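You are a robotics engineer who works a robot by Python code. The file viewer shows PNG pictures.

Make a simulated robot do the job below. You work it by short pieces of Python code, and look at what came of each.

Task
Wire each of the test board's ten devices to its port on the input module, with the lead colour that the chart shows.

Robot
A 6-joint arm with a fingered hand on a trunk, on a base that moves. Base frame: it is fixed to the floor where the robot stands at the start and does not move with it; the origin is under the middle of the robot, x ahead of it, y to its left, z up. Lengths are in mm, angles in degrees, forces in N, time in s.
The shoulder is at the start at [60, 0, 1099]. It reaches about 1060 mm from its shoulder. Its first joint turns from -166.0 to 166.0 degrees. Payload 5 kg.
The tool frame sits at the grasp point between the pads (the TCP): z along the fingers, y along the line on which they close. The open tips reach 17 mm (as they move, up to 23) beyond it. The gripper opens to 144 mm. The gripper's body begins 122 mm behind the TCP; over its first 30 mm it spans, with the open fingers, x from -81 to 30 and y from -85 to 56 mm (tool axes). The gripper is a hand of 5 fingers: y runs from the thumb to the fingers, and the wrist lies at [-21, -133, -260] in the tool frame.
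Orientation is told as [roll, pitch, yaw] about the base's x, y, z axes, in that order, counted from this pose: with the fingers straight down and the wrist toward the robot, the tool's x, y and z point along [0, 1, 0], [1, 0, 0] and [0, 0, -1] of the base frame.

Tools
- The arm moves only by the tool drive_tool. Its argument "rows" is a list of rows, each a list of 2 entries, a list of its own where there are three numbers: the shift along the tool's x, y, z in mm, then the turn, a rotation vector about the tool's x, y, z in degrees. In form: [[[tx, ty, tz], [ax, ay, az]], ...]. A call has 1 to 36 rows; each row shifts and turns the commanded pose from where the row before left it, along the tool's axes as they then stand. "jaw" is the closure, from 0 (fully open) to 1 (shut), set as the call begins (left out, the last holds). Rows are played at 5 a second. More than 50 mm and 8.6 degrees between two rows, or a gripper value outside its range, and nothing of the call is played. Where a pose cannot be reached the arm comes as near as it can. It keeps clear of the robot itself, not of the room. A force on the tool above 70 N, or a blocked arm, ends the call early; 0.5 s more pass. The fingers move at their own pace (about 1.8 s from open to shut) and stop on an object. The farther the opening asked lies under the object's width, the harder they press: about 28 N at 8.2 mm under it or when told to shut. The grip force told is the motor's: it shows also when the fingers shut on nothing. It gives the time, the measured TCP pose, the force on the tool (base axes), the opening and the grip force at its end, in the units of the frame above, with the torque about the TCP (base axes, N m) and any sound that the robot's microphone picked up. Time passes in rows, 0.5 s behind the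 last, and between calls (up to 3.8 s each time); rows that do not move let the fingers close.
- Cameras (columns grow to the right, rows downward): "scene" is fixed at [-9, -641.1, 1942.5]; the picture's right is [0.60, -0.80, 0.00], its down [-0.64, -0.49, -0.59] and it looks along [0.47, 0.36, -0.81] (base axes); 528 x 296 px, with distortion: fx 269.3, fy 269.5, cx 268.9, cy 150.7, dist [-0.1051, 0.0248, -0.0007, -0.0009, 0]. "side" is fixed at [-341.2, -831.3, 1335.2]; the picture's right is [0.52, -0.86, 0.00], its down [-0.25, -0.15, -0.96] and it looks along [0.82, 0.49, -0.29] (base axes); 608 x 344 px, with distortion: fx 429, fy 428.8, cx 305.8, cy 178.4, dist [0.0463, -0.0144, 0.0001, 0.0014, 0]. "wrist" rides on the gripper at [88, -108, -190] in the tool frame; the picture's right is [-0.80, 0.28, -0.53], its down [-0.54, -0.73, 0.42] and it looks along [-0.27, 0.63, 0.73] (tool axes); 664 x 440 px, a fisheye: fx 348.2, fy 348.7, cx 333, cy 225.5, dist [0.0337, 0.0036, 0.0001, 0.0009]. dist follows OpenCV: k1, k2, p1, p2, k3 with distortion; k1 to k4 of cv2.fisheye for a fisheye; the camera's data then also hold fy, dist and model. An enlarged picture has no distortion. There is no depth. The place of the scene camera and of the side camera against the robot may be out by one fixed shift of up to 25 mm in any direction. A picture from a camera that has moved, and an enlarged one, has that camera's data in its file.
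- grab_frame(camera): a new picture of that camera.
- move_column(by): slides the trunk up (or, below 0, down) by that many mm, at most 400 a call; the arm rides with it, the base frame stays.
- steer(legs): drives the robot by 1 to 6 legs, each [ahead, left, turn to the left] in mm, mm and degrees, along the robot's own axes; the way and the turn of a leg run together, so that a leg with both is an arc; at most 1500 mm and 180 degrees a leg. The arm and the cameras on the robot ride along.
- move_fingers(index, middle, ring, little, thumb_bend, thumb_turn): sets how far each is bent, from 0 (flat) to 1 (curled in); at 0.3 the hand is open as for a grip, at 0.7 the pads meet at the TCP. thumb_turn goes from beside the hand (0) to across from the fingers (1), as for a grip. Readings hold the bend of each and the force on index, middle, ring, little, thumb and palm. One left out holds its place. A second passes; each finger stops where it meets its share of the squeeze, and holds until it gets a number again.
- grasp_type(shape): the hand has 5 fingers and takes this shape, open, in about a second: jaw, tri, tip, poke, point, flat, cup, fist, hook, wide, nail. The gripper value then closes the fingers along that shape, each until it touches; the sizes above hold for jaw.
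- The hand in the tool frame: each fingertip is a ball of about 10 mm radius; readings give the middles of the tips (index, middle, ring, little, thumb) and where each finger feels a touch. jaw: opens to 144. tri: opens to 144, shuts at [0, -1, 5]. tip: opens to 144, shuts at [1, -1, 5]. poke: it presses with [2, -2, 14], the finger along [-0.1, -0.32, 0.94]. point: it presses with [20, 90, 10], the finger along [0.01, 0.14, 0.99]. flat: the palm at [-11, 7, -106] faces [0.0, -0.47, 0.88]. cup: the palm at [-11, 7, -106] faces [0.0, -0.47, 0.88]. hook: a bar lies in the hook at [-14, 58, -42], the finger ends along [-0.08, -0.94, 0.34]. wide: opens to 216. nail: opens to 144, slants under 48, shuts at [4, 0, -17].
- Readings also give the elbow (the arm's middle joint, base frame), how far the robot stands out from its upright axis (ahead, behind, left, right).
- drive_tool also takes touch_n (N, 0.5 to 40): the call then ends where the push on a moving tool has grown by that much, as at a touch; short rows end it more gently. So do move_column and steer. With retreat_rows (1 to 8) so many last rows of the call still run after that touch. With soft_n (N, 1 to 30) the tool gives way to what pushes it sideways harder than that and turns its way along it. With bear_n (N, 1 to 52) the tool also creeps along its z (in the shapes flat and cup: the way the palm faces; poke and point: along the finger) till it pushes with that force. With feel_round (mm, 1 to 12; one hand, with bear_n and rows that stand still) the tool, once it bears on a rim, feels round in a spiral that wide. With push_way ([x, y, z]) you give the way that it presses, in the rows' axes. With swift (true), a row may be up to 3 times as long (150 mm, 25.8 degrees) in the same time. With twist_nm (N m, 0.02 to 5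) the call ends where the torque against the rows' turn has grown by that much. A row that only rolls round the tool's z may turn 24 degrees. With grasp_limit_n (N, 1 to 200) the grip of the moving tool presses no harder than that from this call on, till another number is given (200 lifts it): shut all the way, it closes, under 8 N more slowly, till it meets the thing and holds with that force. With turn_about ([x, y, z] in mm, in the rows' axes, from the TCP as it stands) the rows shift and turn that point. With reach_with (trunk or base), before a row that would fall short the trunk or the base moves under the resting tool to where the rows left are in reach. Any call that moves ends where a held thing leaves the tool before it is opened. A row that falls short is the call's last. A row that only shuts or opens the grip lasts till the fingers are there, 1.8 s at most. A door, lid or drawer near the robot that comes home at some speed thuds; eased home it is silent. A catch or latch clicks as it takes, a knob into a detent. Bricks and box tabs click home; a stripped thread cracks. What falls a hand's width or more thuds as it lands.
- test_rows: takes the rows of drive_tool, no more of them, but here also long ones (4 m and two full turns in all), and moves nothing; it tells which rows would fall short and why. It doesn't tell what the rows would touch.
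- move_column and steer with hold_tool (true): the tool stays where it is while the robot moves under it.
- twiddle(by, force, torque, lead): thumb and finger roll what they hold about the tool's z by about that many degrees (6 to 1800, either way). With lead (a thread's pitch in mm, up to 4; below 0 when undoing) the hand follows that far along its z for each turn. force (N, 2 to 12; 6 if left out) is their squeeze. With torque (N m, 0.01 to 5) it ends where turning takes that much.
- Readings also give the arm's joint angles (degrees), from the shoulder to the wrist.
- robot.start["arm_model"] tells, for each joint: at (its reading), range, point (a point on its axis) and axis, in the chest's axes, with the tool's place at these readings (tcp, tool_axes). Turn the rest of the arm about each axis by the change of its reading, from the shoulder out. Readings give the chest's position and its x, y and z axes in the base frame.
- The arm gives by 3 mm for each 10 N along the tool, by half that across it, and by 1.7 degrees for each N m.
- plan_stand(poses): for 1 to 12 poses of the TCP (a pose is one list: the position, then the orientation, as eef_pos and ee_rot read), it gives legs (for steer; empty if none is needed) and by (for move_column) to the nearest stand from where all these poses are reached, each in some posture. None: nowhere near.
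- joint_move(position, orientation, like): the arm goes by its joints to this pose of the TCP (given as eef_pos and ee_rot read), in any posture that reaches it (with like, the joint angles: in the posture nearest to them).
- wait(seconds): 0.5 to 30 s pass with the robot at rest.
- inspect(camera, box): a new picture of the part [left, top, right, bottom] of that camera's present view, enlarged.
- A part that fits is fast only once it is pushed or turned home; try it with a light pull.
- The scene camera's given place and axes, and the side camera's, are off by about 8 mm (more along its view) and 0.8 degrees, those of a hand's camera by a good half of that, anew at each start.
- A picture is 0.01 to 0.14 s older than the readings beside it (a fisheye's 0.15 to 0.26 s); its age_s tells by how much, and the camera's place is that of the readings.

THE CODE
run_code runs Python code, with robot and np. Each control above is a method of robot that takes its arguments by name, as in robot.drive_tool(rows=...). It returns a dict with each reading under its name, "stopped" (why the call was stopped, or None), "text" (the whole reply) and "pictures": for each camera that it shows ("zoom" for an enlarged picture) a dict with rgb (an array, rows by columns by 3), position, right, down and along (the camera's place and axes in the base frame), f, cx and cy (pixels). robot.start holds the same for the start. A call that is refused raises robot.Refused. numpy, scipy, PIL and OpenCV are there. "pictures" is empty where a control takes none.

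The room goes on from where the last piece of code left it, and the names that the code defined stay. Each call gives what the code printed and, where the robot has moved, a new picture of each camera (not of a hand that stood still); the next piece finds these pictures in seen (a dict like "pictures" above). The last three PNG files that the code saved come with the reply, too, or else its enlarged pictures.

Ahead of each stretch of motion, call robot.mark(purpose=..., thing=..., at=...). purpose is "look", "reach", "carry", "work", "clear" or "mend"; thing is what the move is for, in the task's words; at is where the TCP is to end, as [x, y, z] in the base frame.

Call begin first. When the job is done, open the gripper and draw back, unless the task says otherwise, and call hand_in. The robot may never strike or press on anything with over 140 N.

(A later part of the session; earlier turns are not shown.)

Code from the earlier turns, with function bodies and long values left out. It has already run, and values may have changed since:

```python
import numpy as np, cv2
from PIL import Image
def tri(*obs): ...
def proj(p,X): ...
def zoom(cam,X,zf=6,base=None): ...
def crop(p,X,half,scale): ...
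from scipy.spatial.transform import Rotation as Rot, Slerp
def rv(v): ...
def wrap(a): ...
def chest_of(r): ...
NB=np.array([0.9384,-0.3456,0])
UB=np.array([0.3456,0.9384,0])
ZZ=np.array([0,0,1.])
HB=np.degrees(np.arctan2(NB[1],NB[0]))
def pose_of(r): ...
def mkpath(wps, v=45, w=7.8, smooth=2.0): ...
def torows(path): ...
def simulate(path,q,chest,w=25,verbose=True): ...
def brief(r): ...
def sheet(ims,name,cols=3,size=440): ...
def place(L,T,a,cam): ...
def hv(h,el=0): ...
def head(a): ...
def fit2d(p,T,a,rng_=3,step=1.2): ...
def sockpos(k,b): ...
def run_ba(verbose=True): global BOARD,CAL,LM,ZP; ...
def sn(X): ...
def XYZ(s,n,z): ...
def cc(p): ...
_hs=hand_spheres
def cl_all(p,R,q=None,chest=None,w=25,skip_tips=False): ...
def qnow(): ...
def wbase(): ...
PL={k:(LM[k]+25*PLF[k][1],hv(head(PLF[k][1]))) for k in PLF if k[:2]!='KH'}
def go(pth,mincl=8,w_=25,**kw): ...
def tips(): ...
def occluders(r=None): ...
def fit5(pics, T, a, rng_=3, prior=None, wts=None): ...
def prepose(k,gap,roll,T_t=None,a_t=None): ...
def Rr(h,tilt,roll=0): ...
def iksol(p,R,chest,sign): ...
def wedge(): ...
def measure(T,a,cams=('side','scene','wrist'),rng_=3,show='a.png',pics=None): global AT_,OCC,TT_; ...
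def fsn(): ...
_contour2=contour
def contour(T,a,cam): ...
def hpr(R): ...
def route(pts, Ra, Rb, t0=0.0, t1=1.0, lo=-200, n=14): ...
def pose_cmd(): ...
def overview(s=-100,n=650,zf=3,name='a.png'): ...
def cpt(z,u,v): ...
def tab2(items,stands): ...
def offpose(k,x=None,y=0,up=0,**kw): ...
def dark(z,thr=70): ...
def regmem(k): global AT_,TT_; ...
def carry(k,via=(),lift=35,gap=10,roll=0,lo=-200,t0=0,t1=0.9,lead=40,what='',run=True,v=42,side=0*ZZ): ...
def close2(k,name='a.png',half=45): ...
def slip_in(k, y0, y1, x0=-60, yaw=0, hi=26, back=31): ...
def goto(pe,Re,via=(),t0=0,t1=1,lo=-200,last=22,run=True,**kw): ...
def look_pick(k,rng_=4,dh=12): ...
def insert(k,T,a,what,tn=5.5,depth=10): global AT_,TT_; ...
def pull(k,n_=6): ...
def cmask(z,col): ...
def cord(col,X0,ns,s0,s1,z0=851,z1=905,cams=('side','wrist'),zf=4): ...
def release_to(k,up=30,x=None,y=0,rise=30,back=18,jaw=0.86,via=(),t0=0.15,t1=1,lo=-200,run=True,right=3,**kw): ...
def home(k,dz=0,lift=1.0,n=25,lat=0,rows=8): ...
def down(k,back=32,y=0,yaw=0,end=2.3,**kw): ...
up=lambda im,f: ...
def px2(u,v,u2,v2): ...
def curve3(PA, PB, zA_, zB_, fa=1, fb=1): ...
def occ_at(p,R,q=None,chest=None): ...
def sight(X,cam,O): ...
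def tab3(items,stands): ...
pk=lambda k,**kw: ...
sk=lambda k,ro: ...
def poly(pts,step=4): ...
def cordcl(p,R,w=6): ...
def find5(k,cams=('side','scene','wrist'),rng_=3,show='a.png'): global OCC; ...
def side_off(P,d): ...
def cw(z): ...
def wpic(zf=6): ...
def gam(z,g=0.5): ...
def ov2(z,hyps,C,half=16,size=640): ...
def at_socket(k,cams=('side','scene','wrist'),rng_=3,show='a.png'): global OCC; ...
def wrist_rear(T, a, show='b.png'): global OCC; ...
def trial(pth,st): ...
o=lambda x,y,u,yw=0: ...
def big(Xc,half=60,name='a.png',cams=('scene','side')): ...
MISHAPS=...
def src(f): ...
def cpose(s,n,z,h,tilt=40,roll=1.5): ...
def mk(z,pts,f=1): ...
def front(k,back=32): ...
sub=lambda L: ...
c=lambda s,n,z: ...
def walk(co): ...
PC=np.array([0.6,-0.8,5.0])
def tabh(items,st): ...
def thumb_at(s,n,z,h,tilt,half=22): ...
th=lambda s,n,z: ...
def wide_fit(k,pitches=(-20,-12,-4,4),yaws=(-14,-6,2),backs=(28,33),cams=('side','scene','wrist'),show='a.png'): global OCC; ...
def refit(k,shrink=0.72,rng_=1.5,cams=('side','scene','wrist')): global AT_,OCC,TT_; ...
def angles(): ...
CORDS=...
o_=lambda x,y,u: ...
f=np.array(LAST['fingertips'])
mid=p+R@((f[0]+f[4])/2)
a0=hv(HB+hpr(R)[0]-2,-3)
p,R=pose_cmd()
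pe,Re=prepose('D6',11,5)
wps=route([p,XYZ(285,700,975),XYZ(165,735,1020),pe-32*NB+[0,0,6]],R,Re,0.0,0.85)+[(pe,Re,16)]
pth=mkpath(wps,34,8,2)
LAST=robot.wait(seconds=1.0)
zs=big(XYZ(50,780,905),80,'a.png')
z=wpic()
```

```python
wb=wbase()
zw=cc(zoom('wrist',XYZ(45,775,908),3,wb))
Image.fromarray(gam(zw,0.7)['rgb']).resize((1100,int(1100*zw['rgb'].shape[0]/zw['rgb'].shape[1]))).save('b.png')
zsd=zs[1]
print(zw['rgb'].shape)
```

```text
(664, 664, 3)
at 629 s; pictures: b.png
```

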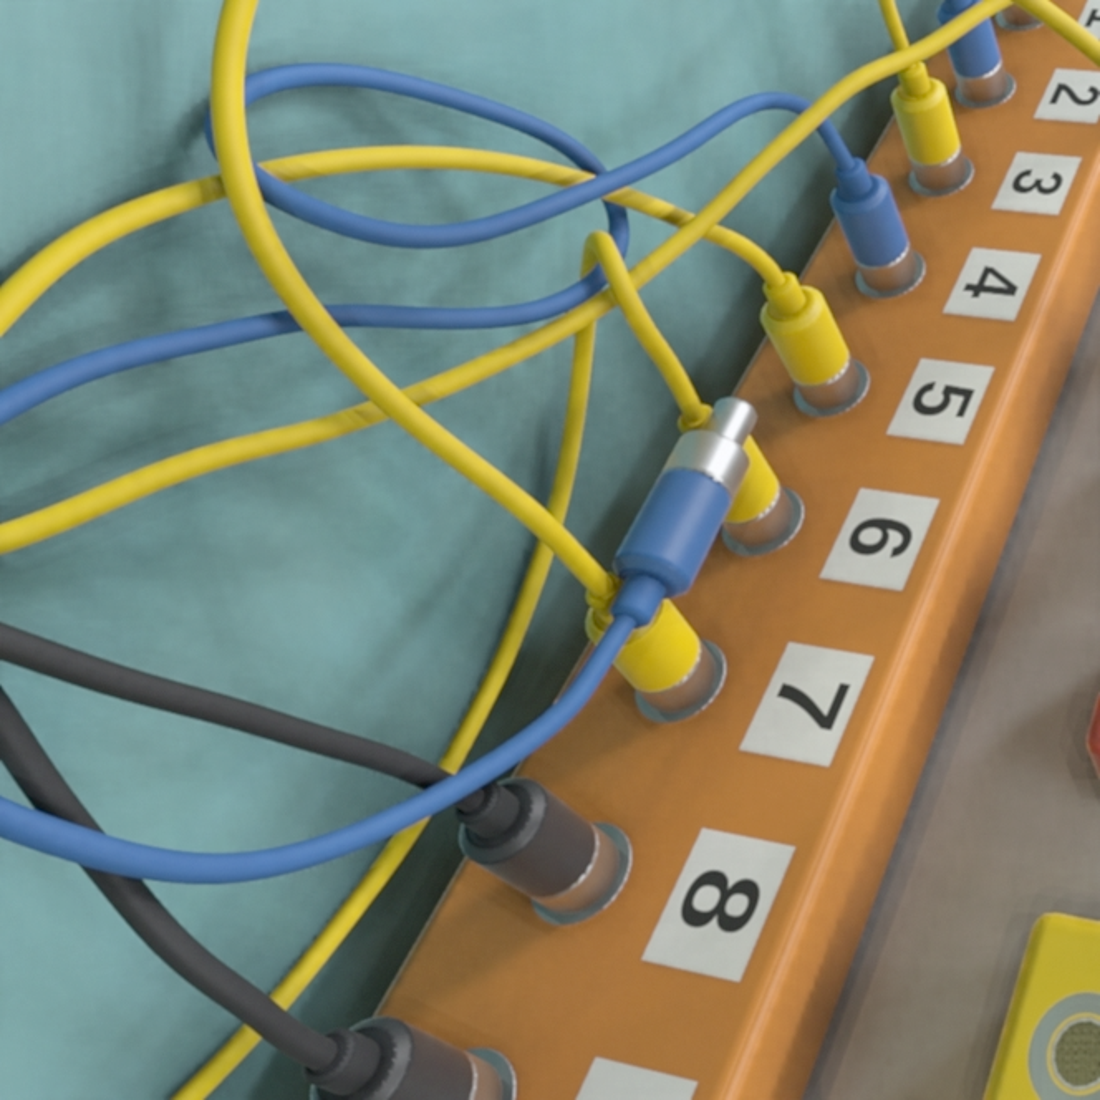

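```python
f_=664/1100
Tt,e1=tri((zw,737*f_,405*f_),(zsd,1053-750,347));Tr,e2=tri((zw,633*f_,615*f_),(zsd,1228-750,385))
print(sn(Tt),e1,sn(Tr),e2)
a=(Tt-Tr)/np.linalg.norm(Tt-Tr);PL['BMb']=(Tt,a)
T,a=find5('BMb',cams=('side','wrist'))
PL['BMb']=(T,a)
curve3([(620,635),(570,715),(480,775),(380,830),(280,862),(190,868),(90,850),(10,820)],[(1232-750,393),(1280-750,418),(1312-750,460),(1328-750,510),(1320-750,560),(1290-750,605),(1245-750,660),(1200-750,705),(1150-750,742)],zw,zsd,1/f_,1)
print(PLUG if 'PLUG' in globals() else '')
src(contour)
```

```text
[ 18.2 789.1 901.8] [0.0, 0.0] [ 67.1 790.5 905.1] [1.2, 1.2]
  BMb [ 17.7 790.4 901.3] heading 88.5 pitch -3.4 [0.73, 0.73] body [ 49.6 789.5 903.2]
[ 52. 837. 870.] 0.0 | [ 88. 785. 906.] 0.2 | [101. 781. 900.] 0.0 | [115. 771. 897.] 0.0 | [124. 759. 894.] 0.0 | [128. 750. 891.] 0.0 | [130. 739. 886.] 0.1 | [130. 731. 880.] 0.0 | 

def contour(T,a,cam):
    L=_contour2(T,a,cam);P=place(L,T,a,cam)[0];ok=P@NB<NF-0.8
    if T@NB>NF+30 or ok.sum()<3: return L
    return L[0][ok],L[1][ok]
at 629 s; pictures: a.png
```

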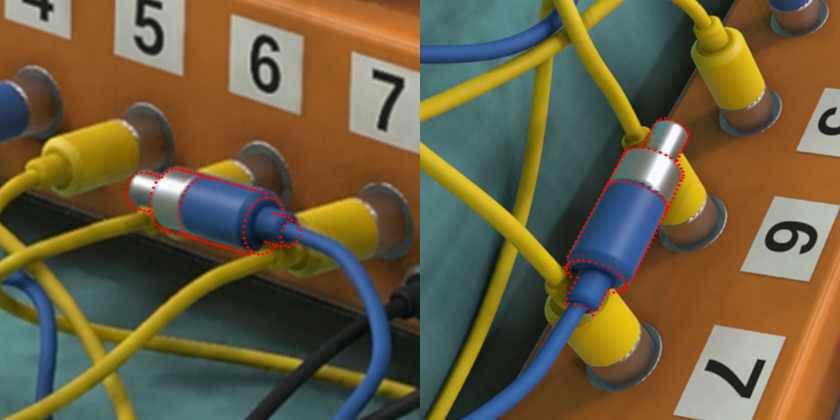

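```python
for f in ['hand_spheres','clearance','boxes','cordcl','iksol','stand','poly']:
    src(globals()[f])
print(CORDS.keys())
print(np.array(CORDS['YR']).round() if not isinstance(CORDS['YR'],dict) else CORDS['YR'])
print(qnow())
```

```text
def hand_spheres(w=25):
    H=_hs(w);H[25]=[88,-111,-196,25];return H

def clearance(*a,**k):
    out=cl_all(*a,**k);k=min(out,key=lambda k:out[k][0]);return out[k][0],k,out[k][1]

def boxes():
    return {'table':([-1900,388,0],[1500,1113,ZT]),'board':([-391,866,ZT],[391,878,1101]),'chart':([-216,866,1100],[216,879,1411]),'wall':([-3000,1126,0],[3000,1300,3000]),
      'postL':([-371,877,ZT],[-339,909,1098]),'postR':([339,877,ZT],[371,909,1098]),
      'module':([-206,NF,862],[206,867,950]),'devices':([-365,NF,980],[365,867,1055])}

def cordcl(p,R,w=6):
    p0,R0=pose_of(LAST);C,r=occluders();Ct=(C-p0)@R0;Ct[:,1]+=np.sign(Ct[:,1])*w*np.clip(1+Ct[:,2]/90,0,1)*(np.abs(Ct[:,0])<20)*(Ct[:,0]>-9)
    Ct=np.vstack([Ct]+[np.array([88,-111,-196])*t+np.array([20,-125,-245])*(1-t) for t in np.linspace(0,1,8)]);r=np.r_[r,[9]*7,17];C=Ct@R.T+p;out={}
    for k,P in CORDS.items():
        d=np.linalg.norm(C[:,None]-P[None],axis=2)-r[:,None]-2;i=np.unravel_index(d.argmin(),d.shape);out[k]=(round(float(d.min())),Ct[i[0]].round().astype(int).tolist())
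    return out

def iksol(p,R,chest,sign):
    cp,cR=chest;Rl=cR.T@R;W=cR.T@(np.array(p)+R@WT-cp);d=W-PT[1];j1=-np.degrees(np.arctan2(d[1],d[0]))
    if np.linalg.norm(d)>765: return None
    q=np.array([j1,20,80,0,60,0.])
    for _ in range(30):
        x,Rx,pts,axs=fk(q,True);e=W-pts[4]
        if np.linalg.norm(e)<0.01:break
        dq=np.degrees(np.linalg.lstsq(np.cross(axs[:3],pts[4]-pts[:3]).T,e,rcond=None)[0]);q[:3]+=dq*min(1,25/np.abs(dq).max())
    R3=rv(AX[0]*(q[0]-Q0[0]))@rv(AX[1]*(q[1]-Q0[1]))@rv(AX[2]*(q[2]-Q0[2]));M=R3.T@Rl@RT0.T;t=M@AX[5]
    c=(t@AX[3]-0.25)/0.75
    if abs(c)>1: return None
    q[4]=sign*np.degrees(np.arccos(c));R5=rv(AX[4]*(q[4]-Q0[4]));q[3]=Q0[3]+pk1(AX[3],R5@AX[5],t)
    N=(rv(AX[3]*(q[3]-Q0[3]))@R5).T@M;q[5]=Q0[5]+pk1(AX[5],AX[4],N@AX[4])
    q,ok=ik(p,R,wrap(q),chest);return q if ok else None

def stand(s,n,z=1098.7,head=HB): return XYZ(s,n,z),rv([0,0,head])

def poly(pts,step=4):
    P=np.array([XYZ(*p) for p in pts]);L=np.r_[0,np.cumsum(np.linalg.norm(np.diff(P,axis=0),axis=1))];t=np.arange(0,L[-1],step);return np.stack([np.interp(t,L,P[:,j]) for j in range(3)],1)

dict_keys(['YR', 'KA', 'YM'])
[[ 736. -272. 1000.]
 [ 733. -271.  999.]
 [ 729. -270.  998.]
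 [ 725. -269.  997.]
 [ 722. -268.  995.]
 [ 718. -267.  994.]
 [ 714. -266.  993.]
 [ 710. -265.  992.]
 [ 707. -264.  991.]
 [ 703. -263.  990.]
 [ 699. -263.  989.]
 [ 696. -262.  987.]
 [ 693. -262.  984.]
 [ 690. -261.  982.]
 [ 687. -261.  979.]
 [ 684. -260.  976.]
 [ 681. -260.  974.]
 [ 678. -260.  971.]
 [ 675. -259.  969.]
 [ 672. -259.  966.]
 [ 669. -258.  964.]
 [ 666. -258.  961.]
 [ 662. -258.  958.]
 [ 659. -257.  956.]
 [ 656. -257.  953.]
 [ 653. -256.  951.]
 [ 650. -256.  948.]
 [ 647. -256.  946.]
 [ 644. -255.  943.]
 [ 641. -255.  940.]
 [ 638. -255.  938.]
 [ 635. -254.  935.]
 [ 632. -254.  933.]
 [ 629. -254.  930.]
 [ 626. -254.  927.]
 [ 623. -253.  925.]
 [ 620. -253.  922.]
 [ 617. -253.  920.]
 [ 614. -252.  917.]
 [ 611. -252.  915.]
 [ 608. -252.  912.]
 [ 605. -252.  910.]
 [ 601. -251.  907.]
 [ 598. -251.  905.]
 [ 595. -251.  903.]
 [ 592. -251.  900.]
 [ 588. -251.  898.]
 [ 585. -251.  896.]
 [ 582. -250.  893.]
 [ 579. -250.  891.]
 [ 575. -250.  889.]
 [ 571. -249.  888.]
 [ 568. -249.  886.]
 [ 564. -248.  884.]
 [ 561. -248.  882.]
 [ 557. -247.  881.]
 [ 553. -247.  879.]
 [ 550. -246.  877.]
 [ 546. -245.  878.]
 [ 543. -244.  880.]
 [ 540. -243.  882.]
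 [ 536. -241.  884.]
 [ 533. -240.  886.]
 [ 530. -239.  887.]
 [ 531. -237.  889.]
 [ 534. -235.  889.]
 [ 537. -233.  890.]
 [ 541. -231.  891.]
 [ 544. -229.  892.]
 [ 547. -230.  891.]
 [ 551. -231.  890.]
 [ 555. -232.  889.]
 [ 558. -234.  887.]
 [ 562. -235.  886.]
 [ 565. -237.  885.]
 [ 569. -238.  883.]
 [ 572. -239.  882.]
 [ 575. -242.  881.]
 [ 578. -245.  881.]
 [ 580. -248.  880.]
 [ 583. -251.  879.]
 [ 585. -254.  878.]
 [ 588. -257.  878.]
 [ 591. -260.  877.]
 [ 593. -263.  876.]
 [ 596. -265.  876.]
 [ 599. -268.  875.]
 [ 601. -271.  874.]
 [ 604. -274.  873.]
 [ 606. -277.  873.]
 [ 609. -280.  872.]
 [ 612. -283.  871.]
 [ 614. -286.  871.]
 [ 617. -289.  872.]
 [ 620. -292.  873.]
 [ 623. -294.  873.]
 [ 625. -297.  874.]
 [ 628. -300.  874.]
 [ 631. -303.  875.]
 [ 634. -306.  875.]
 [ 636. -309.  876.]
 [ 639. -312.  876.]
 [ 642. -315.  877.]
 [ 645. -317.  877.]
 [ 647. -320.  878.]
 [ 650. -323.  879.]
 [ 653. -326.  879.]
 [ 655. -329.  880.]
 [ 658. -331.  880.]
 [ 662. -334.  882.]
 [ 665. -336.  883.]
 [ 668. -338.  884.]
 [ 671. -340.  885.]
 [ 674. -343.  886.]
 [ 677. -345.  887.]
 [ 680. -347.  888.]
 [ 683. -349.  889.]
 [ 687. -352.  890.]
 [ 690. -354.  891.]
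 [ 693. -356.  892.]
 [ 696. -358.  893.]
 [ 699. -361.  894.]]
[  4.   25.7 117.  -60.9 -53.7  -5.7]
at 629 s; pictures: none, as the robot has not moved
```

```python
S_=lambda L:[(u-750,v) for u,v in L]
print('P7 yellow');curve3([(590,575),(530,515),(460,455),(390,400),(320,325),(265,240),(235,150),(228,60)],S_([(1215,420),(1170,435),(1120,465),(1070,505),(1020,545),(960,590),(900,618),(830,633),(760,638)]),zw,zsd,1/f_,1)
print('P8 black');curve3([(440,775),(350,742),(250,715),(130,678),(10,638)],S_([(1340,485),(1290,515),(1240,560),(1180,615),(1120,675),(1060,725),(1010,748)]),zw,zsd,1/f_,1)
print('P9 black');curve3([(320,1050),(230,990),(150,920),(70,810),(10,710)],S_([(1490,530),(1430,550),(1360,585),(1290,622),(1200,660),(1120,695),(1040,722),(960,745)]),zw,zsd,1/f_,1)
print('P6 yellow');curve3([(690,405),(650,335),(615,265),(598,240),(588,300),(580,400),(560,510),(520,630),(470,740)],S_([(1062,380),(1000,395),(940,418),(900,440),(895,462),(920,485),(980,503),(1060,518),(1150,535),(1250,555),(1350,578),(1450,610)]),zw,zsd,1/f_,1)
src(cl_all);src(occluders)
```

```text
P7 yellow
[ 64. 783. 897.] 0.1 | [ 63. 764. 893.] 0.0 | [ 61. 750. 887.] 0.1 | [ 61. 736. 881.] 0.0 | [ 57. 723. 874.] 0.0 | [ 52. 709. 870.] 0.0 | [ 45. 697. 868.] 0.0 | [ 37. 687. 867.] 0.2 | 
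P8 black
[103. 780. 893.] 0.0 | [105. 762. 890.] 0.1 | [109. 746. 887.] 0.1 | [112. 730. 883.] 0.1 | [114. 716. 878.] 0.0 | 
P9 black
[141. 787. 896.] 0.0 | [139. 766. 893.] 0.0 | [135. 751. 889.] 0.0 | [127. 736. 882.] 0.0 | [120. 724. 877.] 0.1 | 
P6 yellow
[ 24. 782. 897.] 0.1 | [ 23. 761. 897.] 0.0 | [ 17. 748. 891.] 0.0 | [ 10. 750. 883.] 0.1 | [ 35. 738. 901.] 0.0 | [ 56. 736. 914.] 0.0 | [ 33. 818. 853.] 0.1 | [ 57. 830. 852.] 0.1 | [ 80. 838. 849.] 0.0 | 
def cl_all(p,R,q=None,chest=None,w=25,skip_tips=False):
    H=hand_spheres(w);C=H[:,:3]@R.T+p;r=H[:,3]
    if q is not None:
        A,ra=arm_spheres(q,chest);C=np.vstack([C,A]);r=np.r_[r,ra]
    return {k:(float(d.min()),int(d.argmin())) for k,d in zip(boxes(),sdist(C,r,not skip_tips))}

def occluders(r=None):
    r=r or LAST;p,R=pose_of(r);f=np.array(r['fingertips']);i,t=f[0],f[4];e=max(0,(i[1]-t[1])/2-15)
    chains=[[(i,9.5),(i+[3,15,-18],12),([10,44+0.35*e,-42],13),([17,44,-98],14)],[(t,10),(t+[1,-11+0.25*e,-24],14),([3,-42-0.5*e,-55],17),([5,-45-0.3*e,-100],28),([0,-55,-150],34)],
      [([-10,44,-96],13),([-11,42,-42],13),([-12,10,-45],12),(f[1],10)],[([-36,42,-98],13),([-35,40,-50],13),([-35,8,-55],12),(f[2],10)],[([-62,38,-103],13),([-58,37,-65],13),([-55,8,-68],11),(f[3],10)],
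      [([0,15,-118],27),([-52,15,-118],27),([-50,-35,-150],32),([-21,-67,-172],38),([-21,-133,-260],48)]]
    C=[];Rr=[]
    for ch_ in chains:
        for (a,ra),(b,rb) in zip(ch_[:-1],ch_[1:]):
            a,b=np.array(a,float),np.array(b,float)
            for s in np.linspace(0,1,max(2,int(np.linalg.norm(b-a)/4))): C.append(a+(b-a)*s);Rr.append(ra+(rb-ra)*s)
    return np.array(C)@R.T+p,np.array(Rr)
at 629 s; pictures: none, as the robot has not moved
```

```python
CORDS['P7']=poly([(62,790,896),(63,764,893),(61,750,887),(61,736,881),(57,723,874),(52,709,870),(37,687,867)])
CORDS['P8']=poly([(101,790,895),(105,762,890),(109,746,887),(112,730,883),(114,716,878),(118,690,868)])
CORDS['P9']=poly([(141,790,896),(139,766,893),(135,751,889),(127,736,882),(120,724,877)])
CORDS['BM']=poly([(72,789,905),(88,785,906),(101,781,900),(115,771,897),(124,759,894),(128,750,891),(130,739,886),(130,731,880),(125,705,865)])
T,a=PL['BMb']
def rolled(T,a,roll,yaw,tilt=55,back=32,up=0):
    # from-behind pinch rolled about the plug's own axis (+ roll: index down), yaw in the rolled frame
    l=np.cross(ZZ,a);l/=np.linalg.norm(l);u=np.cross(a,l);B=np.stack([a,l,u],1)
    B0=np.stack([NB,UB,ZZ],1);R0_=Rr(HB+yaw,tilt,0)
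    R=rv(-a*roll)@B@B0.T@R0_;ur=rv(-a*roll)@u
    return T-back*a+up*ur-R@PC,R
ch=chest_of(LAST)
FT0=[np.array(x) for x in LAST['fingertips']]
def occ_open(p,R,half=22):
    f=[np.array([1,half,5.]),FT0[1],FT0[2],FT0[3],np.array([0,-half,4.])]
    r=dict(LAST);r['fingertips']=[x.tolist() for x in f];p0,R0_=pose_of(LAST);C,rr=occluders(r);return (C-p0)@R0_@R.T+p,rr,(C-p0)@R0_
PLUGS=np.array([XYZ(s,n,894.9) for s in (-20,20,60,100,140) for n in np.arange(803,830,3)])
for tilt in (55,50):
  for roll in (25,35,45,55,65):
    for yaw in (0,-8,-16):
        p,R=rolled(T,a,roll,yaw,tilt);q=iksol(p,R,ch,-1);C,rr,Ct=occ_open(p,R)
        cl=cl_all(p,R,q,ch,8) if q is not None else cl_all(p,R,None,None,8)
        dd={k:round(float((np.linalg.norm(C[:,None]-CORDS[k][None],axis=2)-rr[:,None]-2).min())) for k in ('P7','P8','P9','BM')}
        dd['plugs']=round(float((np.linalg.norm(C[:,None]-PLUGS[None],axis=2)-rr[:,None]-7.5).min()))
        print(tilt,roll,yaw,None if q is None else q.round(),{k:(round(cl[k][0]),cl[k][1]) for k in ('table','board','module','devices')},dd)
```

```text
55 25 0 [   7.   63.   58. -110. -109.  -10.] {'table': (37, 0), 'board': (-24, 25), 'module': (2, 12), 'devices': (-29, 26)} {'P7': -9, 'P8': 9, 'P9': 21, 'BM': 15, 'plugs': 3}
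55 25 -8 [   9.   60.   66. -108. -101.  -15.] {'table': (37, 0), 'board': (4, 25), 'module': (7, 12), 'devices': (-30, 25)} {'P7': -7, 'P8': 12, 'P9': 21, 'BM': 12, 'plugs': 2}
55 25 -16 [  10.   57.   74. -104.  -94.  -19.] {'table': (37, 0), 'board': (34, 25), 'module': (14, 12), 'devices': (0, 25)} {'P7': -6, 'P8': 15, 'P9': 23, 'BM': 9, 'plugs': 1}
55 35 0 [   8.   56.   70. -116.  -93.  -28.] {'table': (33, 2), 'board': (-8, 25), 'module': (12, 12), 'devices': (-43, 25)} {'P7': -12, 'P8': 2, 'P9': 12, 'BM': 11, 'plugs': 6}
55 35 -8 [   9.   54.   76. -111.  -88.  -32.] {'table': (30, 2), 'board': (18, 25), 'module': (16, 12), 'devices': (-17, 25)} {'P7': -13, 'P8': 3, 'P9': 11, 'BM': 12, 'plugs': 5}
55 35 -16 [  11.   53.   82. -104.  -84.  -36.] {'table': (26, 2), 'board': (44, 25), 'module': (22, 10), 'devices': (10, 25)} {'P7': -12, 'P8': 5, 'P9': 12, 'BM': 9, 'plugs': 4}
55 45 0 [   8.   51.   81. -117.  -79.  -44.] {'table': (25, 2), 'board': (10, 25), 'module': (22, 12), 'devices': (-24, 25)} {'P7': -6, 'P8': -7, 'P9': 3, 'BM': 3, 'plugs': 9}
55 45 -8 [  10.   50.   85. -110.  -77.  -48.] {'table': (20, 2), 'board': (32, 25), 'module': (23, 10), 'devices': (-2, 25)} {'P7': -6, 'P8': -7, 'P9': 1, 'BM': 4, 'plugs': 8}
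55 45 -16 [  11.   50.   89. -102.  -75.  -53.] {'table': (16, 2), 'board': (56, 25), 'module': (24, 10), 'devices': (21, 25)} {'P7': -7, 'P8': -6, 'P9': 1, 'BM': 4, 'plugs': 7}
55 55 0 [   8.   47.   90. -115.  -67.  -61.] {'table': (17, 2), 'board': (30, 25), 'module': (25, 10), 'devices': (-5, 25)} {'P7': 0, 'P8': -13, 'P9': -6, 'BM': -5, 'plugs': 11}
55 55 -8 [  10.   47.   93. -106.  -67.  -66.] {'table': (12, 2), 'board': (48, 25), 'module': (25, 10), 'devices': (13, 25)} {'P7': 0, 'P8': -14, 'P9': -10, 'BM': -6, 'plugs': 10}
55 55 -16 [ 12.  49.  95. -96. -69. -70.] {'table': (7, 2), 'board': (60, 10), 'module': (25, 10), 'devices': (32, 25)} {'P7': -5, 'P8': -12, 'P9': -6, 'BM': -8, 'plugs': 9}
55 65 0 [   9.   44.   97. -109.  -57.  -80.] {'table': (10, 2), 'board': (50, 25), 'module': (27, 10), 'devices': (16, 25)} {'P7': 4, 'P8': -7, 'P9': -14, 'BM': -14, 'plugs': 11}
55 65 -8 [ 11.  46.  99. -98. -61. -85.] {'table': (4, 2), 'board': (62, 10), 'module': (27, 10), 'devices': (29, 25)} {'P7': 0, 'P8': -6, 'P9': -10, 'BM': -13, 'plugs': 12}
55 65 -16 [ 13.  49. 100. -89. -65. -88.] {'table': (-1, 2), 'board': (62, 10), 'module': (27, 10), 'devices': (43, 25)} {'P7': -5, 'P8': -8, 'P9': -2, 'BM': -10, 'plugs': 11}
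50 25 0 [   6.   60.   61. -115. -104.   -9.] {'table': (37, 0), 'board': (-17, 25), 'module': (5, 12), 'devices': (-34, 25)} {'P7': -7, 'P8': 14, 'P9': 26, 'BM': 16, 'plugs': 3}
50 25 -8 [   8.   57.   69. -112.  -96.  -13.] {'table': (37, 0), 'board': (11, 25), 'module': (10, 12), 'devices': (-23, 25)} {'P7': -6, 'P8': 17, 'P9': 27, 'BM': 13, 'plugs': 2}
50 25 -16 [   9.   54.   76. -108.  -90.  -17.] {'table': (37, 0), 'board': (38, 24), 'module': (16, 12), 'devices': (6, 25)} {'P7': -4, 'P8': 21, 'P9': 29, 'BM': 10, 'plugs': 1}
50 35 0 [   6.   53.   74. -120.  -87.  -26.] {'table': (34, 0), 'board': (2, 25), 'module': (16, 12), 'devices': (-32, 25)} {'P7': -12, 'P8': 6, 'P9': 18, 'BM': 16, 'plugs': 6}
50 35 -8 [   8.   51.   79. -114.  -83.  -29.] {'table': (33, 2), 'board': (28, 25), 'module': (20, 12), 'devices': (-7, 25)} {'P7': -13, 'P8': 9, 'P9': 17, 'BM': 13, 'plugs': 5}
50 35 -16 [  10.   50.   85. -108.  -79.  -33.] {'table': (30, 2), 'board': (54, 25), 'module': (22, 10), 'devices': (19, 25)} {'P7': -11, 'P8': 12, 'P9': 19, 'BM': 10, 'plugs': 4}
50 45 0 [   7.   47.   85. -121.  -73.  -42.] {'table': (28, 2), 'board': (23, 25), 'module': (23, 10), 'devices': (-12, 25)} {'P7': -7, 'P8': -1, 'P9': 9, 'BM': 9, 'plugs': 9}
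50 45 -8 [   8.   47.   89. -113.  -71.  -46.] {'table': (23, 2), 'board': (45, 25), 'module': (23, 10), 'devices': (10, 25)} {'P7': -8, 'P8': -1, 'P9': 7, 'BM': 12, 'plugs': 8}
50 45 -16 [  10.   47.   93. -104.  -70.  -51.] {'table': (19, 2), 'board': (58, 10), 'module': (24, 10), 'devices': (33, 25)} {'P7': -10, 'P8': 1, 'P9': 9, 'BM': 10, 'plugs': 7}
50 55 0 [   7.   44.   94. -117.  -60.  -59.] {'table': (19, 2), 'board': (45, 25), 'module': (25, 10), 'devices': (10, 25)} {'P7': -1, 'P8': -10, 'P9': -1, 'BM': 1, 'plugs': 11}
50 55 -8 [   9.   44.   96. -107.  -61.  -65.] {'table': (14, 2), 'board': (60, 10), 'module': (25, 10), 'devices': (28, 25)} {'P7': -1, 'P8': -11, 'P9': -4, 'BM': 1, 'plugs': 10}
50 55 -16 [ 11.  46.  99. -97. -63. -69.] {'table': (10, 2), 'board': (60, 10), 'module': (25, 10), 'devices': (46, 12)} {'P7': -6, 'P8': -12, 'P9': 0, 'BM': 0, 'plugs': 9}
50 65 0 [   7.   41.  101. -109.  -51.  -80.] {'table': (11, 2), 'board': (62, 10), 'module': (27, 10), 'devices': (32, 25)} {'P7': 2, 'P8': -11, 'P9': -10, 'BM': -7, 'plugs': 11}
50 65 -8 [  9.  43. 102. -97. -55. -85.] {'table': (6, 2), 'board': (62, 10), 'module': (27, 10), 'devices': (45, 25)} {'P7': -4, 'P8': -9, 'P9': -12, 'BM': -11, 'plugs': 12}
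50 65 -16 [ 11.  46. 104. -87. -60. -89.] {'table': (1, 2), 'board': (62, 10), 'module': (27, 10), 'devices': (55, 12)} {'P7': -9, 'P8': -7, 'P9': -2, 'BM': -13, 'plugs': 11}
at 629 s; pictures: none, as the robot has not moved
```

```python
for tilt in (49,45):
  for roll in (28,33,38):
    for yaw in (-8,-13,-18):
        p,R=rolled(T,a,roll,yaw,tilt,30);q=iksol(p,R,ch,-1);C,rr,Ct=occ_open(p,R,21.5)
        cl=cl_all(p,R,q,ch,8)
        dd={k:round(float((np.linalg.norm(C[:,None]-CORDS[k][None],axis=2)-rr[:,None]-2).min())) for k in ('P7','P8','BM')}
        dd['plugs']=round(float((np.linalg.norm(C[:,None]-PLUGS[None],axis=2)-rr[:,None]-7.5).min()))
        print(tilt,roll,yaw,q.round(),{k:(round(cl[k][0]),cl[k][1]) for k in ('board','module','devices')},dd,'cam',sn(p+R@[88,-111,-196]).round())
print(_hs(8).round())
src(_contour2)
```

```text
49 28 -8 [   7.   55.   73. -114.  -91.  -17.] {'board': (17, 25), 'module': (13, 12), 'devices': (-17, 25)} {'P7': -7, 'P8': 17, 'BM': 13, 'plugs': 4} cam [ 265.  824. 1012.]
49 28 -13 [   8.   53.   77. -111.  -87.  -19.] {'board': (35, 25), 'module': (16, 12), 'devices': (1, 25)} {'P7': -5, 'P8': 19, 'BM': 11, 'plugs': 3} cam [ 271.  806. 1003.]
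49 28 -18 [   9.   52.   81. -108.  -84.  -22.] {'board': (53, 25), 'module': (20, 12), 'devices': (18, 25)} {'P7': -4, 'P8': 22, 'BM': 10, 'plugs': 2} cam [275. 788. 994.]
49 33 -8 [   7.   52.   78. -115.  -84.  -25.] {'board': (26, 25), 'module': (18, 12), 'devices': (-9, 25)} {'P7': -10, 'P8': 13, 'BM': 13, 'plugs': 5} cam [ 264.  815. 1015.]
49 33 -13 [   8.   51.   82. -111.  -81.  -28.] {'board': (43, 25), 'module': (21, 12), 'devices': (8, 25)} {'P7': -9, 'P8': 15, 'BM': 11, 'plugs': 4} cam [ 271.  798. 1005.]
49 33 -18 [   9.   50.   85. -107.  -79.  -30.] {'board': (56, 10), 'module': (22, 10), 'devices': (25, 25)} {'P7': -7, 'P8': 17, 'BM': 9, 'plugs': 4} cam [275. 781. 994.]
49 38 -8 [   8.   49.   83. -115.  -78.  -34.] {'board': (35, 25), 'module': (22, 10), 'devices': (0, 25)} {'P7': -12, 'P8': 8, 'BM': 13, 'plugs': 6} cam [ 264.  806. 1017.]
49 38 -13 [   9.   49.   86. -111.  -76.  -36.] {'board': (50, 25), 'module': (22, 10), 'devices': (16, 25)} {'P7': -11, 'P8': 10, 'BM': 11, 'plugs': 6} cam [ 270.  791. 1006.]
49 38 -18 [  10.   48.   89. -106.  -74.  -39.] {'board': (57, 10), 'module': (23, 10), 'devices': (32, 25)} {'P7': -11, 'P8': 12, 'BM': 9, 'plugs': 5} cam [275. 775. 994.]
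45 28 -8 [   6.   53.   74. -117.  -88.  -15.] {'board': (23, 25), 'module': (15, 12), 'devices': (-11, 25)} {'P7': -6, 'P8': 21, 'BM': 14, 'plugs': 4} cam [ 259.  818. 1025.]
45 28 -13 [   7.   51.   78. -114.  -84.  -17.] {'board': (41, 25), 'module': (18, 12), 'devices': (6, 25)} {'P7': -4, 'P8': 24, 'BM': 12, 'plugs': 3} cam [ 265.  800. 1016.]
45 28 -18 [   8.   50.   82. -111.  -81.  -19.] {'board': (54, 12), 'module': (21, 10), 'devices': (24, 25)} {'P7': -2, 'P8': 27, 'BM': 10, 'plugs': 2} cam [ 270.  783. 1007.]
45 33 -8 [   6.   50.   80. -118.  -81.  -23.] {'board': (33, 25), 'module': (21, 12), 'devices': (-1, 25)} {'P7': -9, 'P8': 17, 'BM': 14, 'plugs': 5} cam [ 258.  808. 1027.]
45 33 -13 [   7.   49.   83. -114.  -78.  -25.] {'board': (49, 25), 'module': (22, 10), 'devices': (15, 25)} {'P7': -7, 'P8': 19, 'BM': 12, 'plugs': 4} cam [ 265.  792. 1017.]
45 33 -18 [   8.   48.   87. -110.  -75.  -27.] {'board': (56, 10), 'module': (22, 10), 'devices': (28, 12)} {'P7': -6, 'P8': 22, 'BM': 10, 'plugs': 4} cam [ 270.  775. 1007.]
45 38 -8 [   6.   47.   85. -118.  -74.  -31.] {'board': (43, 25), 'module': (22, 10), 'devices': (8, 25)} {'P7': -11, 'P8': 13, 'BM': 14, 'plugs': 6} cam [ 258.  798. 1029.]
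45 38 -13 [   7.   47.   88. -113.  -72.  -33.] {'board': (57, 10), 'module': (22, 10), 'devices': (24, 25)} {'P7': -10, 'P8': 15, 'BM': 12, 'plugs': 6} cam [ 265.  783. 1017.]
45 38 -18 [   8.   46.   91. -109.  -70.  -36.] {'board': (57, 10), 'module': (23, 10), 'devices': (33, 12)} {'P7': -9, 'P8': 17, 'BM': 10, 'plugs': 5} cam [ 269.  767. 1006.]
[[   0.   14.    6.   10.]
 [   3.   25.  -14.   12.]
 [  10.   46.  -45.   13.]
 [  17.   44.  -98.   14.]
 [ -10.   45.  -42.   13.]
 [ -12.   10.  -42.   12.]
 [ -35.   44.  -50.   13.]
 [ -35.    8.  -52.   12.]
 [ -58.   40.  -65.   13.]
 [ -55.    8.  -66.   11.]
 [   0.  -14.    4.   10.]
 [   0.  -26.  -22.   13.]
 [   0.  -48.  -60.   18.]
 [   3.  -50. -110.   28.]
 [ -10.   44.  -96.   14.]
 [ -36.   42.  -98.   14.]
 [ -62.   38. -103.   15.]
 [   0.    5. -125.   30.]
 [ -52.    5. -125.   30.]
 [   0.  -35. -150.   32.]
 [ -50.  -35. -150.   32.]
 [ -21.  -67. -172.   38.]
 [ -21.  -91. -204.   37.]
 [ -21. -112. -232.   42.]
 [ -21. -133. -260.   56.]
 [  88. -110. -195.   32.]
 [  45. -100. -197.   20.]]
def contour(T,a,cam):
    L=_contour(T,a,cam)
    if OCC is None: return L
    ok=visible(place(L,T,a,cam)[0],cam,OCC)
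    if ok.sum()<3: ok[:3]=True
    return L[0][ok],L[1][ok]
at 629 s; pictures: none, as the robot has not moved
```

```python
RO,YW,TI,BK=34,-15,47,30
pg,Rg_=rolled(T,a,RO,YW,TI,BK);pp,_R=rolled(T,a,RO,YW,TI,BK,up=30)
p,R=pose_cmd()
print(hpr(Rg_),sn(pg),sn(pp))
sl=Slerp([0,1],Rot.from_matrix([R,Rg_]))
pts=[p,XYZ(42,762,995),XYZ(50,752,965),pp+XYZ(0,-6,9)-XYZ(0,0,0)]
wps=[(p,R),(pts[1],sl([0.3]).as_matrix()[0]),(pts[2],sl([0.75]).as_matrix()[0]),(pts[3],Rg_),(pp,Rg_,10)]
pth=mkpath(wps,40,8,2)
inf=simulate(pth,qnow(),chest_of(LAST),8)
for P_,R_ in pth[::2]:
    C,rr,Ct=occ_open(P_,R_,22)
    print(sn(P_).round(),{k:round(float((np.linalg.norm(C[:,None]-CORDS[k][None],axis=2)-rr[:,None]-2).min())) for k in ('YR','YM','P7','BM')},end=' ')
robot.mark(purpose='mend',thing='blue plug that fell on the module plugs',at=pg.round().tolist())
go(pth,w_=8,jaw=0.86);tips()
```

```text
(np.float64(72.70040700356586), np.float64(52.99731280291477), np.float64(-33.682854118455516)) [ 50.3 786.  905.6] [ 48.4 769.3 930.4]
rows 14 ik True q end [   8.2   44.1   89.3 -111.1  -77.6  -28.8] limit margin 30 (J3) min|J5| 54 max step 5 clear 37 devices #25
[  34.  788. 1010.] {'YR': 26, 'YM': 105, 'P7': 98, 'BM': 90} [  36.  780. 1005.] {'YR': 26, 'YM': 97, 'P7': 95, 'BM': 86} [ 41. 765. 996.] {'YR': 31, 'YM': 86, 'P7': 89, 'BM': 80} [ 45. 758. 984.] {'YR': 37, 'YM': 76, 'P7': 80, 'BM': 72} [ 48. 754. 972.] {'YR': 45, 'YM': 66, 'P7': 66, 'BM': 63} [ 49. 756. 956.] {'YR': 48, 'YM': 53, 'P7': 49, 'BM': 51} [ 48. 765. 938.] {'YR': 26, 'YM': 39, 'P7': 27, 'BM': 36} [ 48. 769. 930.] {'YR': 17, 'YM': 35, 'P7': 19, 'BM': 29} rows 14 ik True q end [   8.2   44.1   89.3 -111.1  -77.6  -28.8] limit margin 30 (J3) min|J5| 54 max step 5 clear 37 devices #25
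t 632.6 stopped None | sn [ 46.1 769.1 930. ] rpy [-53.4, 33.8, 142.8] | F [0.5, 0.0, -0.9] M [-0.03, 0.0, -0.05] | w 20.9 grip 0.0 ff [0.0, 0.1, 0.0, 0.1, 0.0, 0.0] | q [   8.4   44.1   89.6 -110.7  -77.6  -29.5]
   err [-2.3 -0.2 -0.4] 0.37
   tips [ 0.6 20.2  6.2] [  0.2 -21.2   4.3] height [65.4 89.7]
at 633 s; pictures: scene, wrist, side
```

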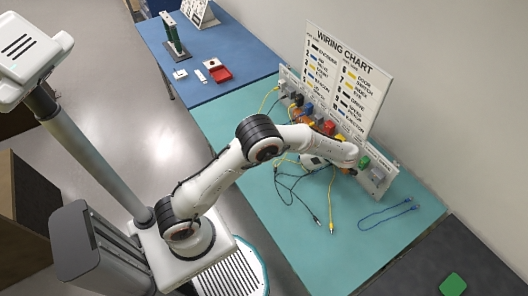

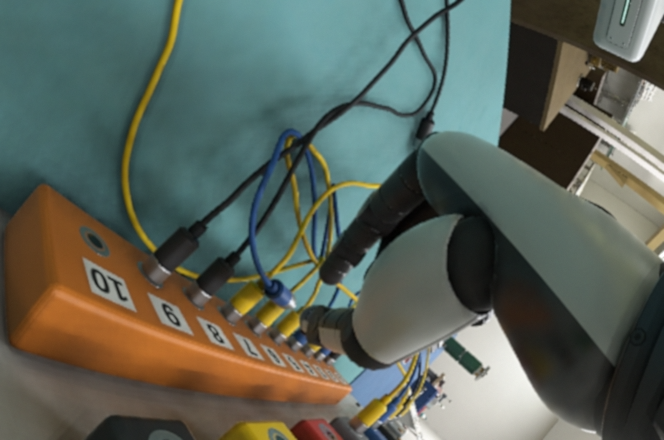

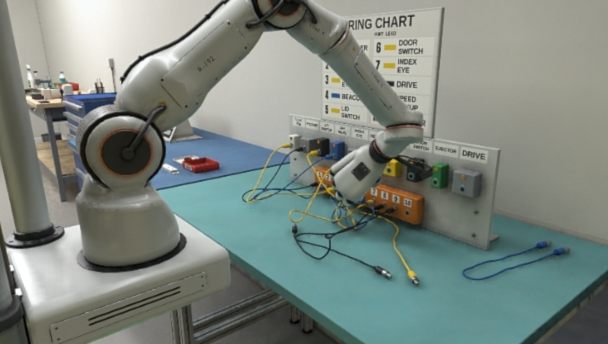

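```python
OCC=occluders()
z=gam(wpic(4),0.6)
T0,a0=PL['BMb']
T1,uv,s_,x=fit2d(z,T0,a0,6,1.0)
print(sn(T1)-sn(T0),s_,uv)
im=ov2(z,[(T0,a0),(T1,a0)],T0-30*a0+10*ZZ,50,900)
Image.fromarray(im).save('a.png')
big(XYZ(50,780,905),80,'b.png');
```

```text
[0.1 5.1 0.5] 0.5828501925889719 [128.3 296.6]
at 633 s; pictures: a.png, b.png
```

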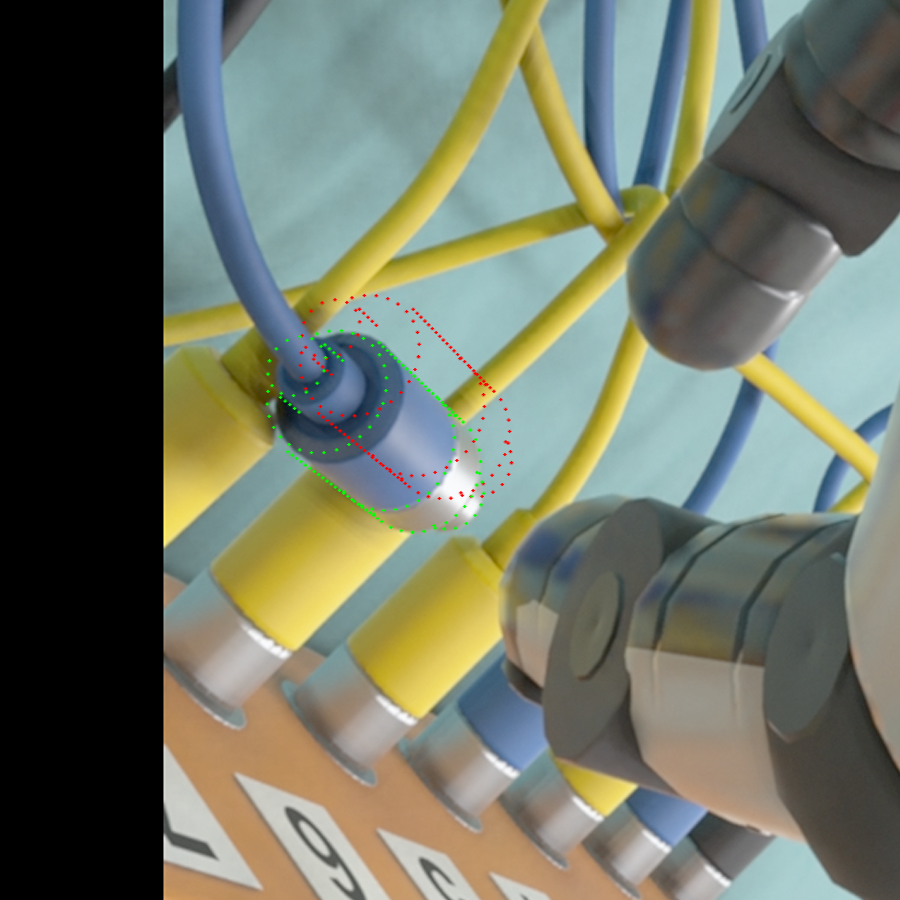

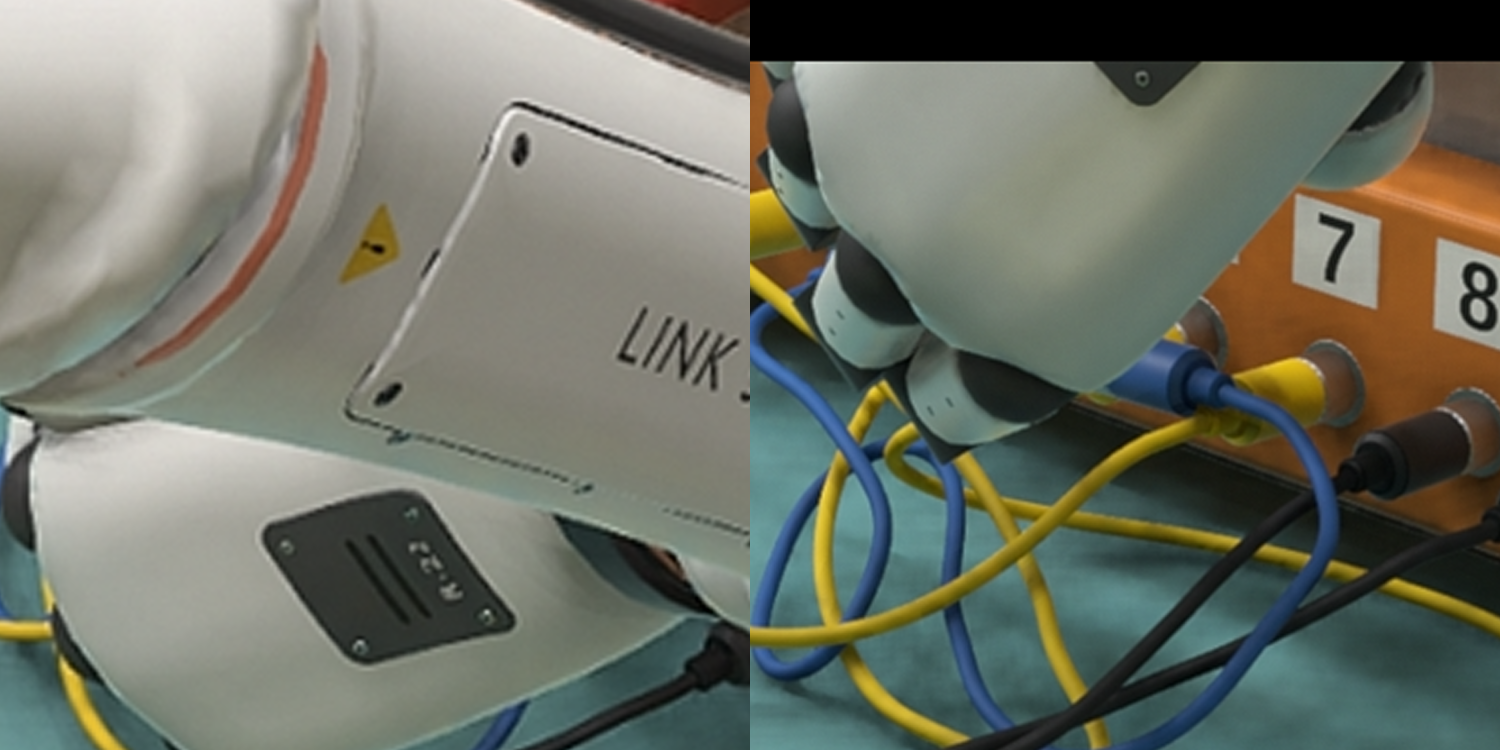

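```python
OCC=occluders()
z=gam(wpic(3),0.6)
hy=[]
for k in ('P5','P6','P7','P8'):
    Ts=sockpos(k,BOARD)+12*NB
    Tq,uv,s_,x=fit2d(z,Ts,NB,7,1.0);print(k,sn(Tq)-sn(Ts),round(s_,2));hy.append((Ts,NB))
def ovm(z,hyps,C,half,size=900):
    s=z['f']/((C-z['position'])@z['along']);c=crop(z,C,half*s,size/(2*half*s));im=np.ascontiguousarray(c['rgb'])
    for (T_,a_,col) in hyps:
        for u,v in proj(c,place(contour(T_,a_,z['position']),T_,a_,z['position'])[0]): cv2.circle(im,(int(round(u*8)),int(round(v*8))),8,col,-1,cv2.LINE_AA,3)
    return im
Image.fromarray(ovm(z,[(h[0],h[1],(255,0,0)) for h in hy]+[(T0,a0,(0,255,0))],XYZ(55,800,900),50)).save('a.png')
zs2=cc(zoom('side',XYZ(50,780,905),6))
Tn,an,s_,n_=fit5([z,zs2,zw],T1,a0,3);print(sn(Tn),wrap(head(an)-HB),np.degrees(np.arcsin(an[2])),s_,n_)
```

```text
P5 [-0.2  0.4  0.6] 0.69
P6 [0.1 0.7 0. ] 0.53
P7 [-0.2  0.8  0.6] 0.6
P8 [-5.2  1.3  6.8] 0.23
[ 13.  796.  899.7] 88.35747725515591 -2.0924227309519225 [0.56, 0.68, 0.21] [140, 94, 3]
at 633 s; pictures: a.png
```

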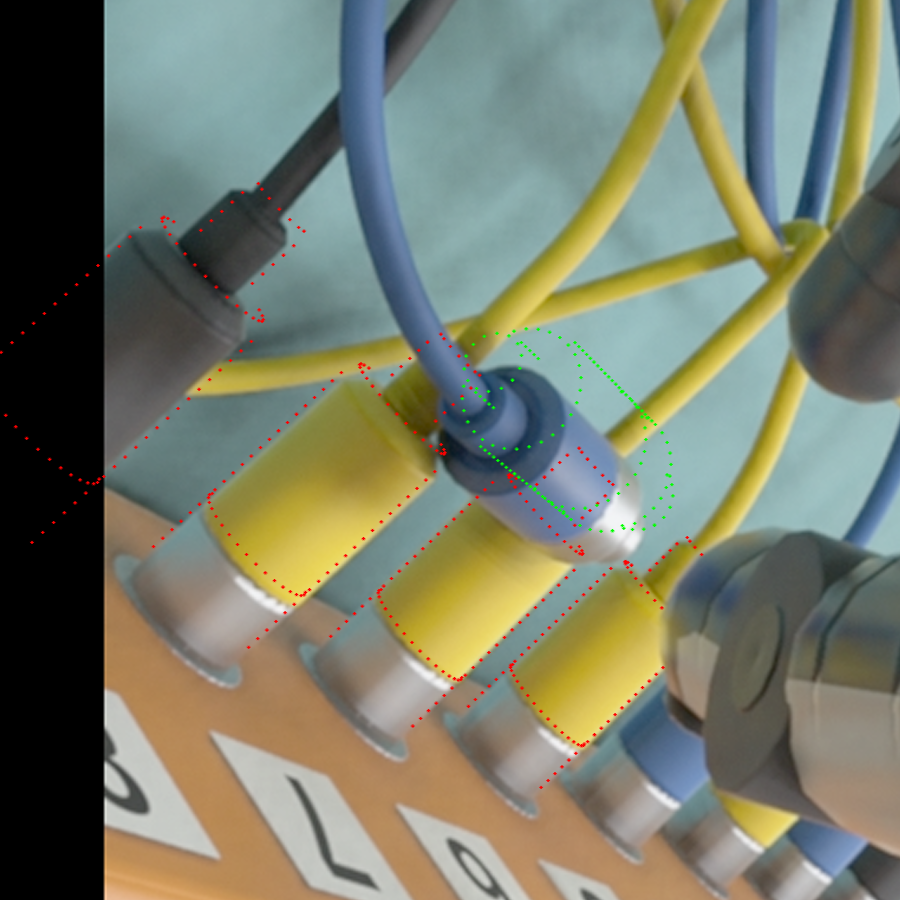

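```python
O_=occluders();OCC=None
def realign(zz,keys):
    # shift a picture's centre so that the seated plugs match
    ds=[]
    for k in keys:
        Ts=sockpos(k,BOARD)+12*NB;Tq,uv,s_,x=fit2d(zz,Ts,NB,5,1.0);d=proj(zz,Tq[None]-25*NB)[0]-proj(zz,Ts[None]-25*NB)[0];ds.append(d);print('  ',k,d.round(1),round(s_,2),end='')
    d=np.median(ds,0);z2=dict(zz);z2['cx']=zz['cx']+d[0];z2['cy']=zz['cy']+d[1];print();return z2
zwA=realign(gam(zw,0.7),('P4','P5','P7'));zsA=realign(zs2,('P7','P8','P9'));zA=realign(z,('P5','P6','P7'))
for pics in ([zA,zwA],[zA,zwA,zsA]):
    Tn,an,s_,n_=fit5(pics,XYZ(15,795,902),a0,3);print(sn(Tn),wrap(head(an)-HB),np.degrees(np.arcsin(an[2])),s_,n_,'body',sn(Tn-30*an))
sheet([ovm(q_,[(Tn,an,(255,0,0))],Tn-28*an,36,600) for q_ in (zA,zwA,zsA)],'a.png',3,600)
OCC=O_
```

```text
P4 [-4.5 -1.1] 0.67   P5 [-4.  -1.6] 0.72   P7 [-4.3  1.3] 0.58
   P7 [-1.  -2.6] 0.62   P8 [ 2.6 -0.6] 0.68   P9 [ 0.9 -1.5] 0.7
   P5 [0.3 2. ] 0.59   P6 [-1.8  1.7] 0.53   P7 [-0.8  3.9] 0.6
[ 14.7 795.2 900. ] 88.68550169822902 -2.7077561443974063 [0.55, 0.65] [140, 143] body [ 44.7 794.5 901.4]
[ 14.1 795.6 899.5] 87.84783829677986 -2.6688548846389133 [0.53, 0.64, 0.43] [140, 143, 150] body [ 44.1 794.5 900.9]
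at 633 s; pictures: a.png
```

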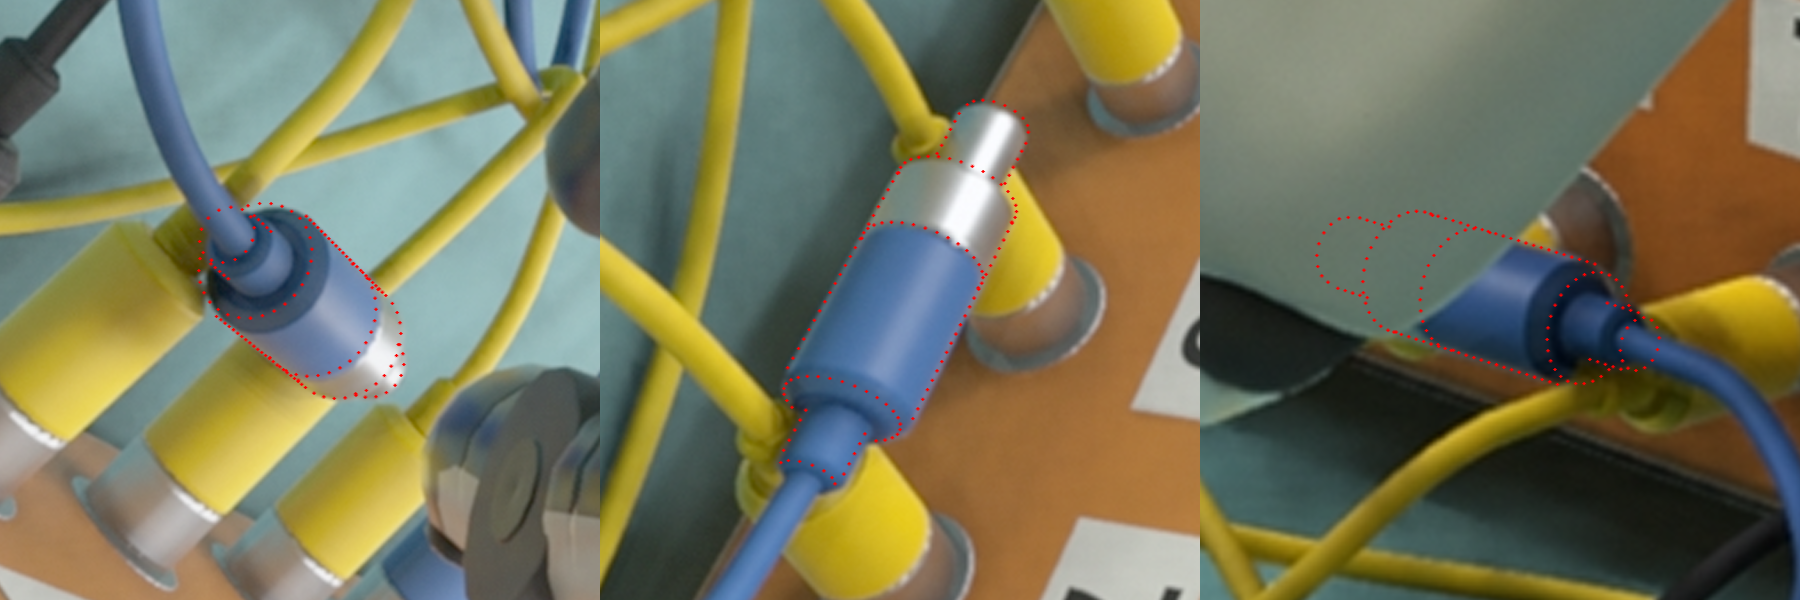

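```python
T=XYZ(14.5,795.3,899.9);a=hv(HB+88.5,-2.7);PL['BMb']=(T,a)
for k in ('P7','P8','P9','BM'): CORDS[k]=CORDS[k]+(XYZ(-3,4.5,-2)-XYZ(0,0,0))
RO,YW,TI,BK=38,-14,47,29
pg,Rg_=rolled(T,a,RO,YW,TI,BK,up=-0.3)
q=iksol(pg,Rg_,ch,-1);C,rr,Ct=occ_open(pg,Rg_,20.7);cl=cl_all(pg,Rg_,q,ch,8)
print({k:(round(cl[k][0]),cl[k][1]) for k in ('board','module','devices')},{k:round(float((np.linalg.norm(C[:,None]-CORDS[k][None],axis=2)-rr[:,None]-2).min())) for k in ('P7','P8','BM')},(np.linalg.norm(C[:,None]-PLUGS[None],axis=2)-rr[:,None]-7.5).min())
p,R=pose_cmd();pm,Rm=pose_of(LAST);print('cmd-meas',sn(p)-sn(pm))
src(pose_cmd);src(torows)
```

```text
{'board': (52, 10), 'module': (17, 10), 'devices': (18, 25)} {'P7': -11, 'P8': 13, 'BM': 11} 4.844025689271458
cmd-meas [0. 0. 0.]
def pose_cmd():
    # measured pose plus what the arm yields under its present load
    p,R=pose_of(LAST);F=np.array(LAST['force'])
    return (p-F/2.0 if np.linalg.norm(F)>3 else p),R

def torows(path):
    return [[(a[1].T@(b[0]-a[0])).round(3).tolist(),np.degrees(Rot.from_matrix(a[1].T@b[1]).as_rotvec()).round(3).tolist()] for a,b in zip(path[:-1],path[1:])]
at 633 s; pictures: none, as the robot has not moved
```

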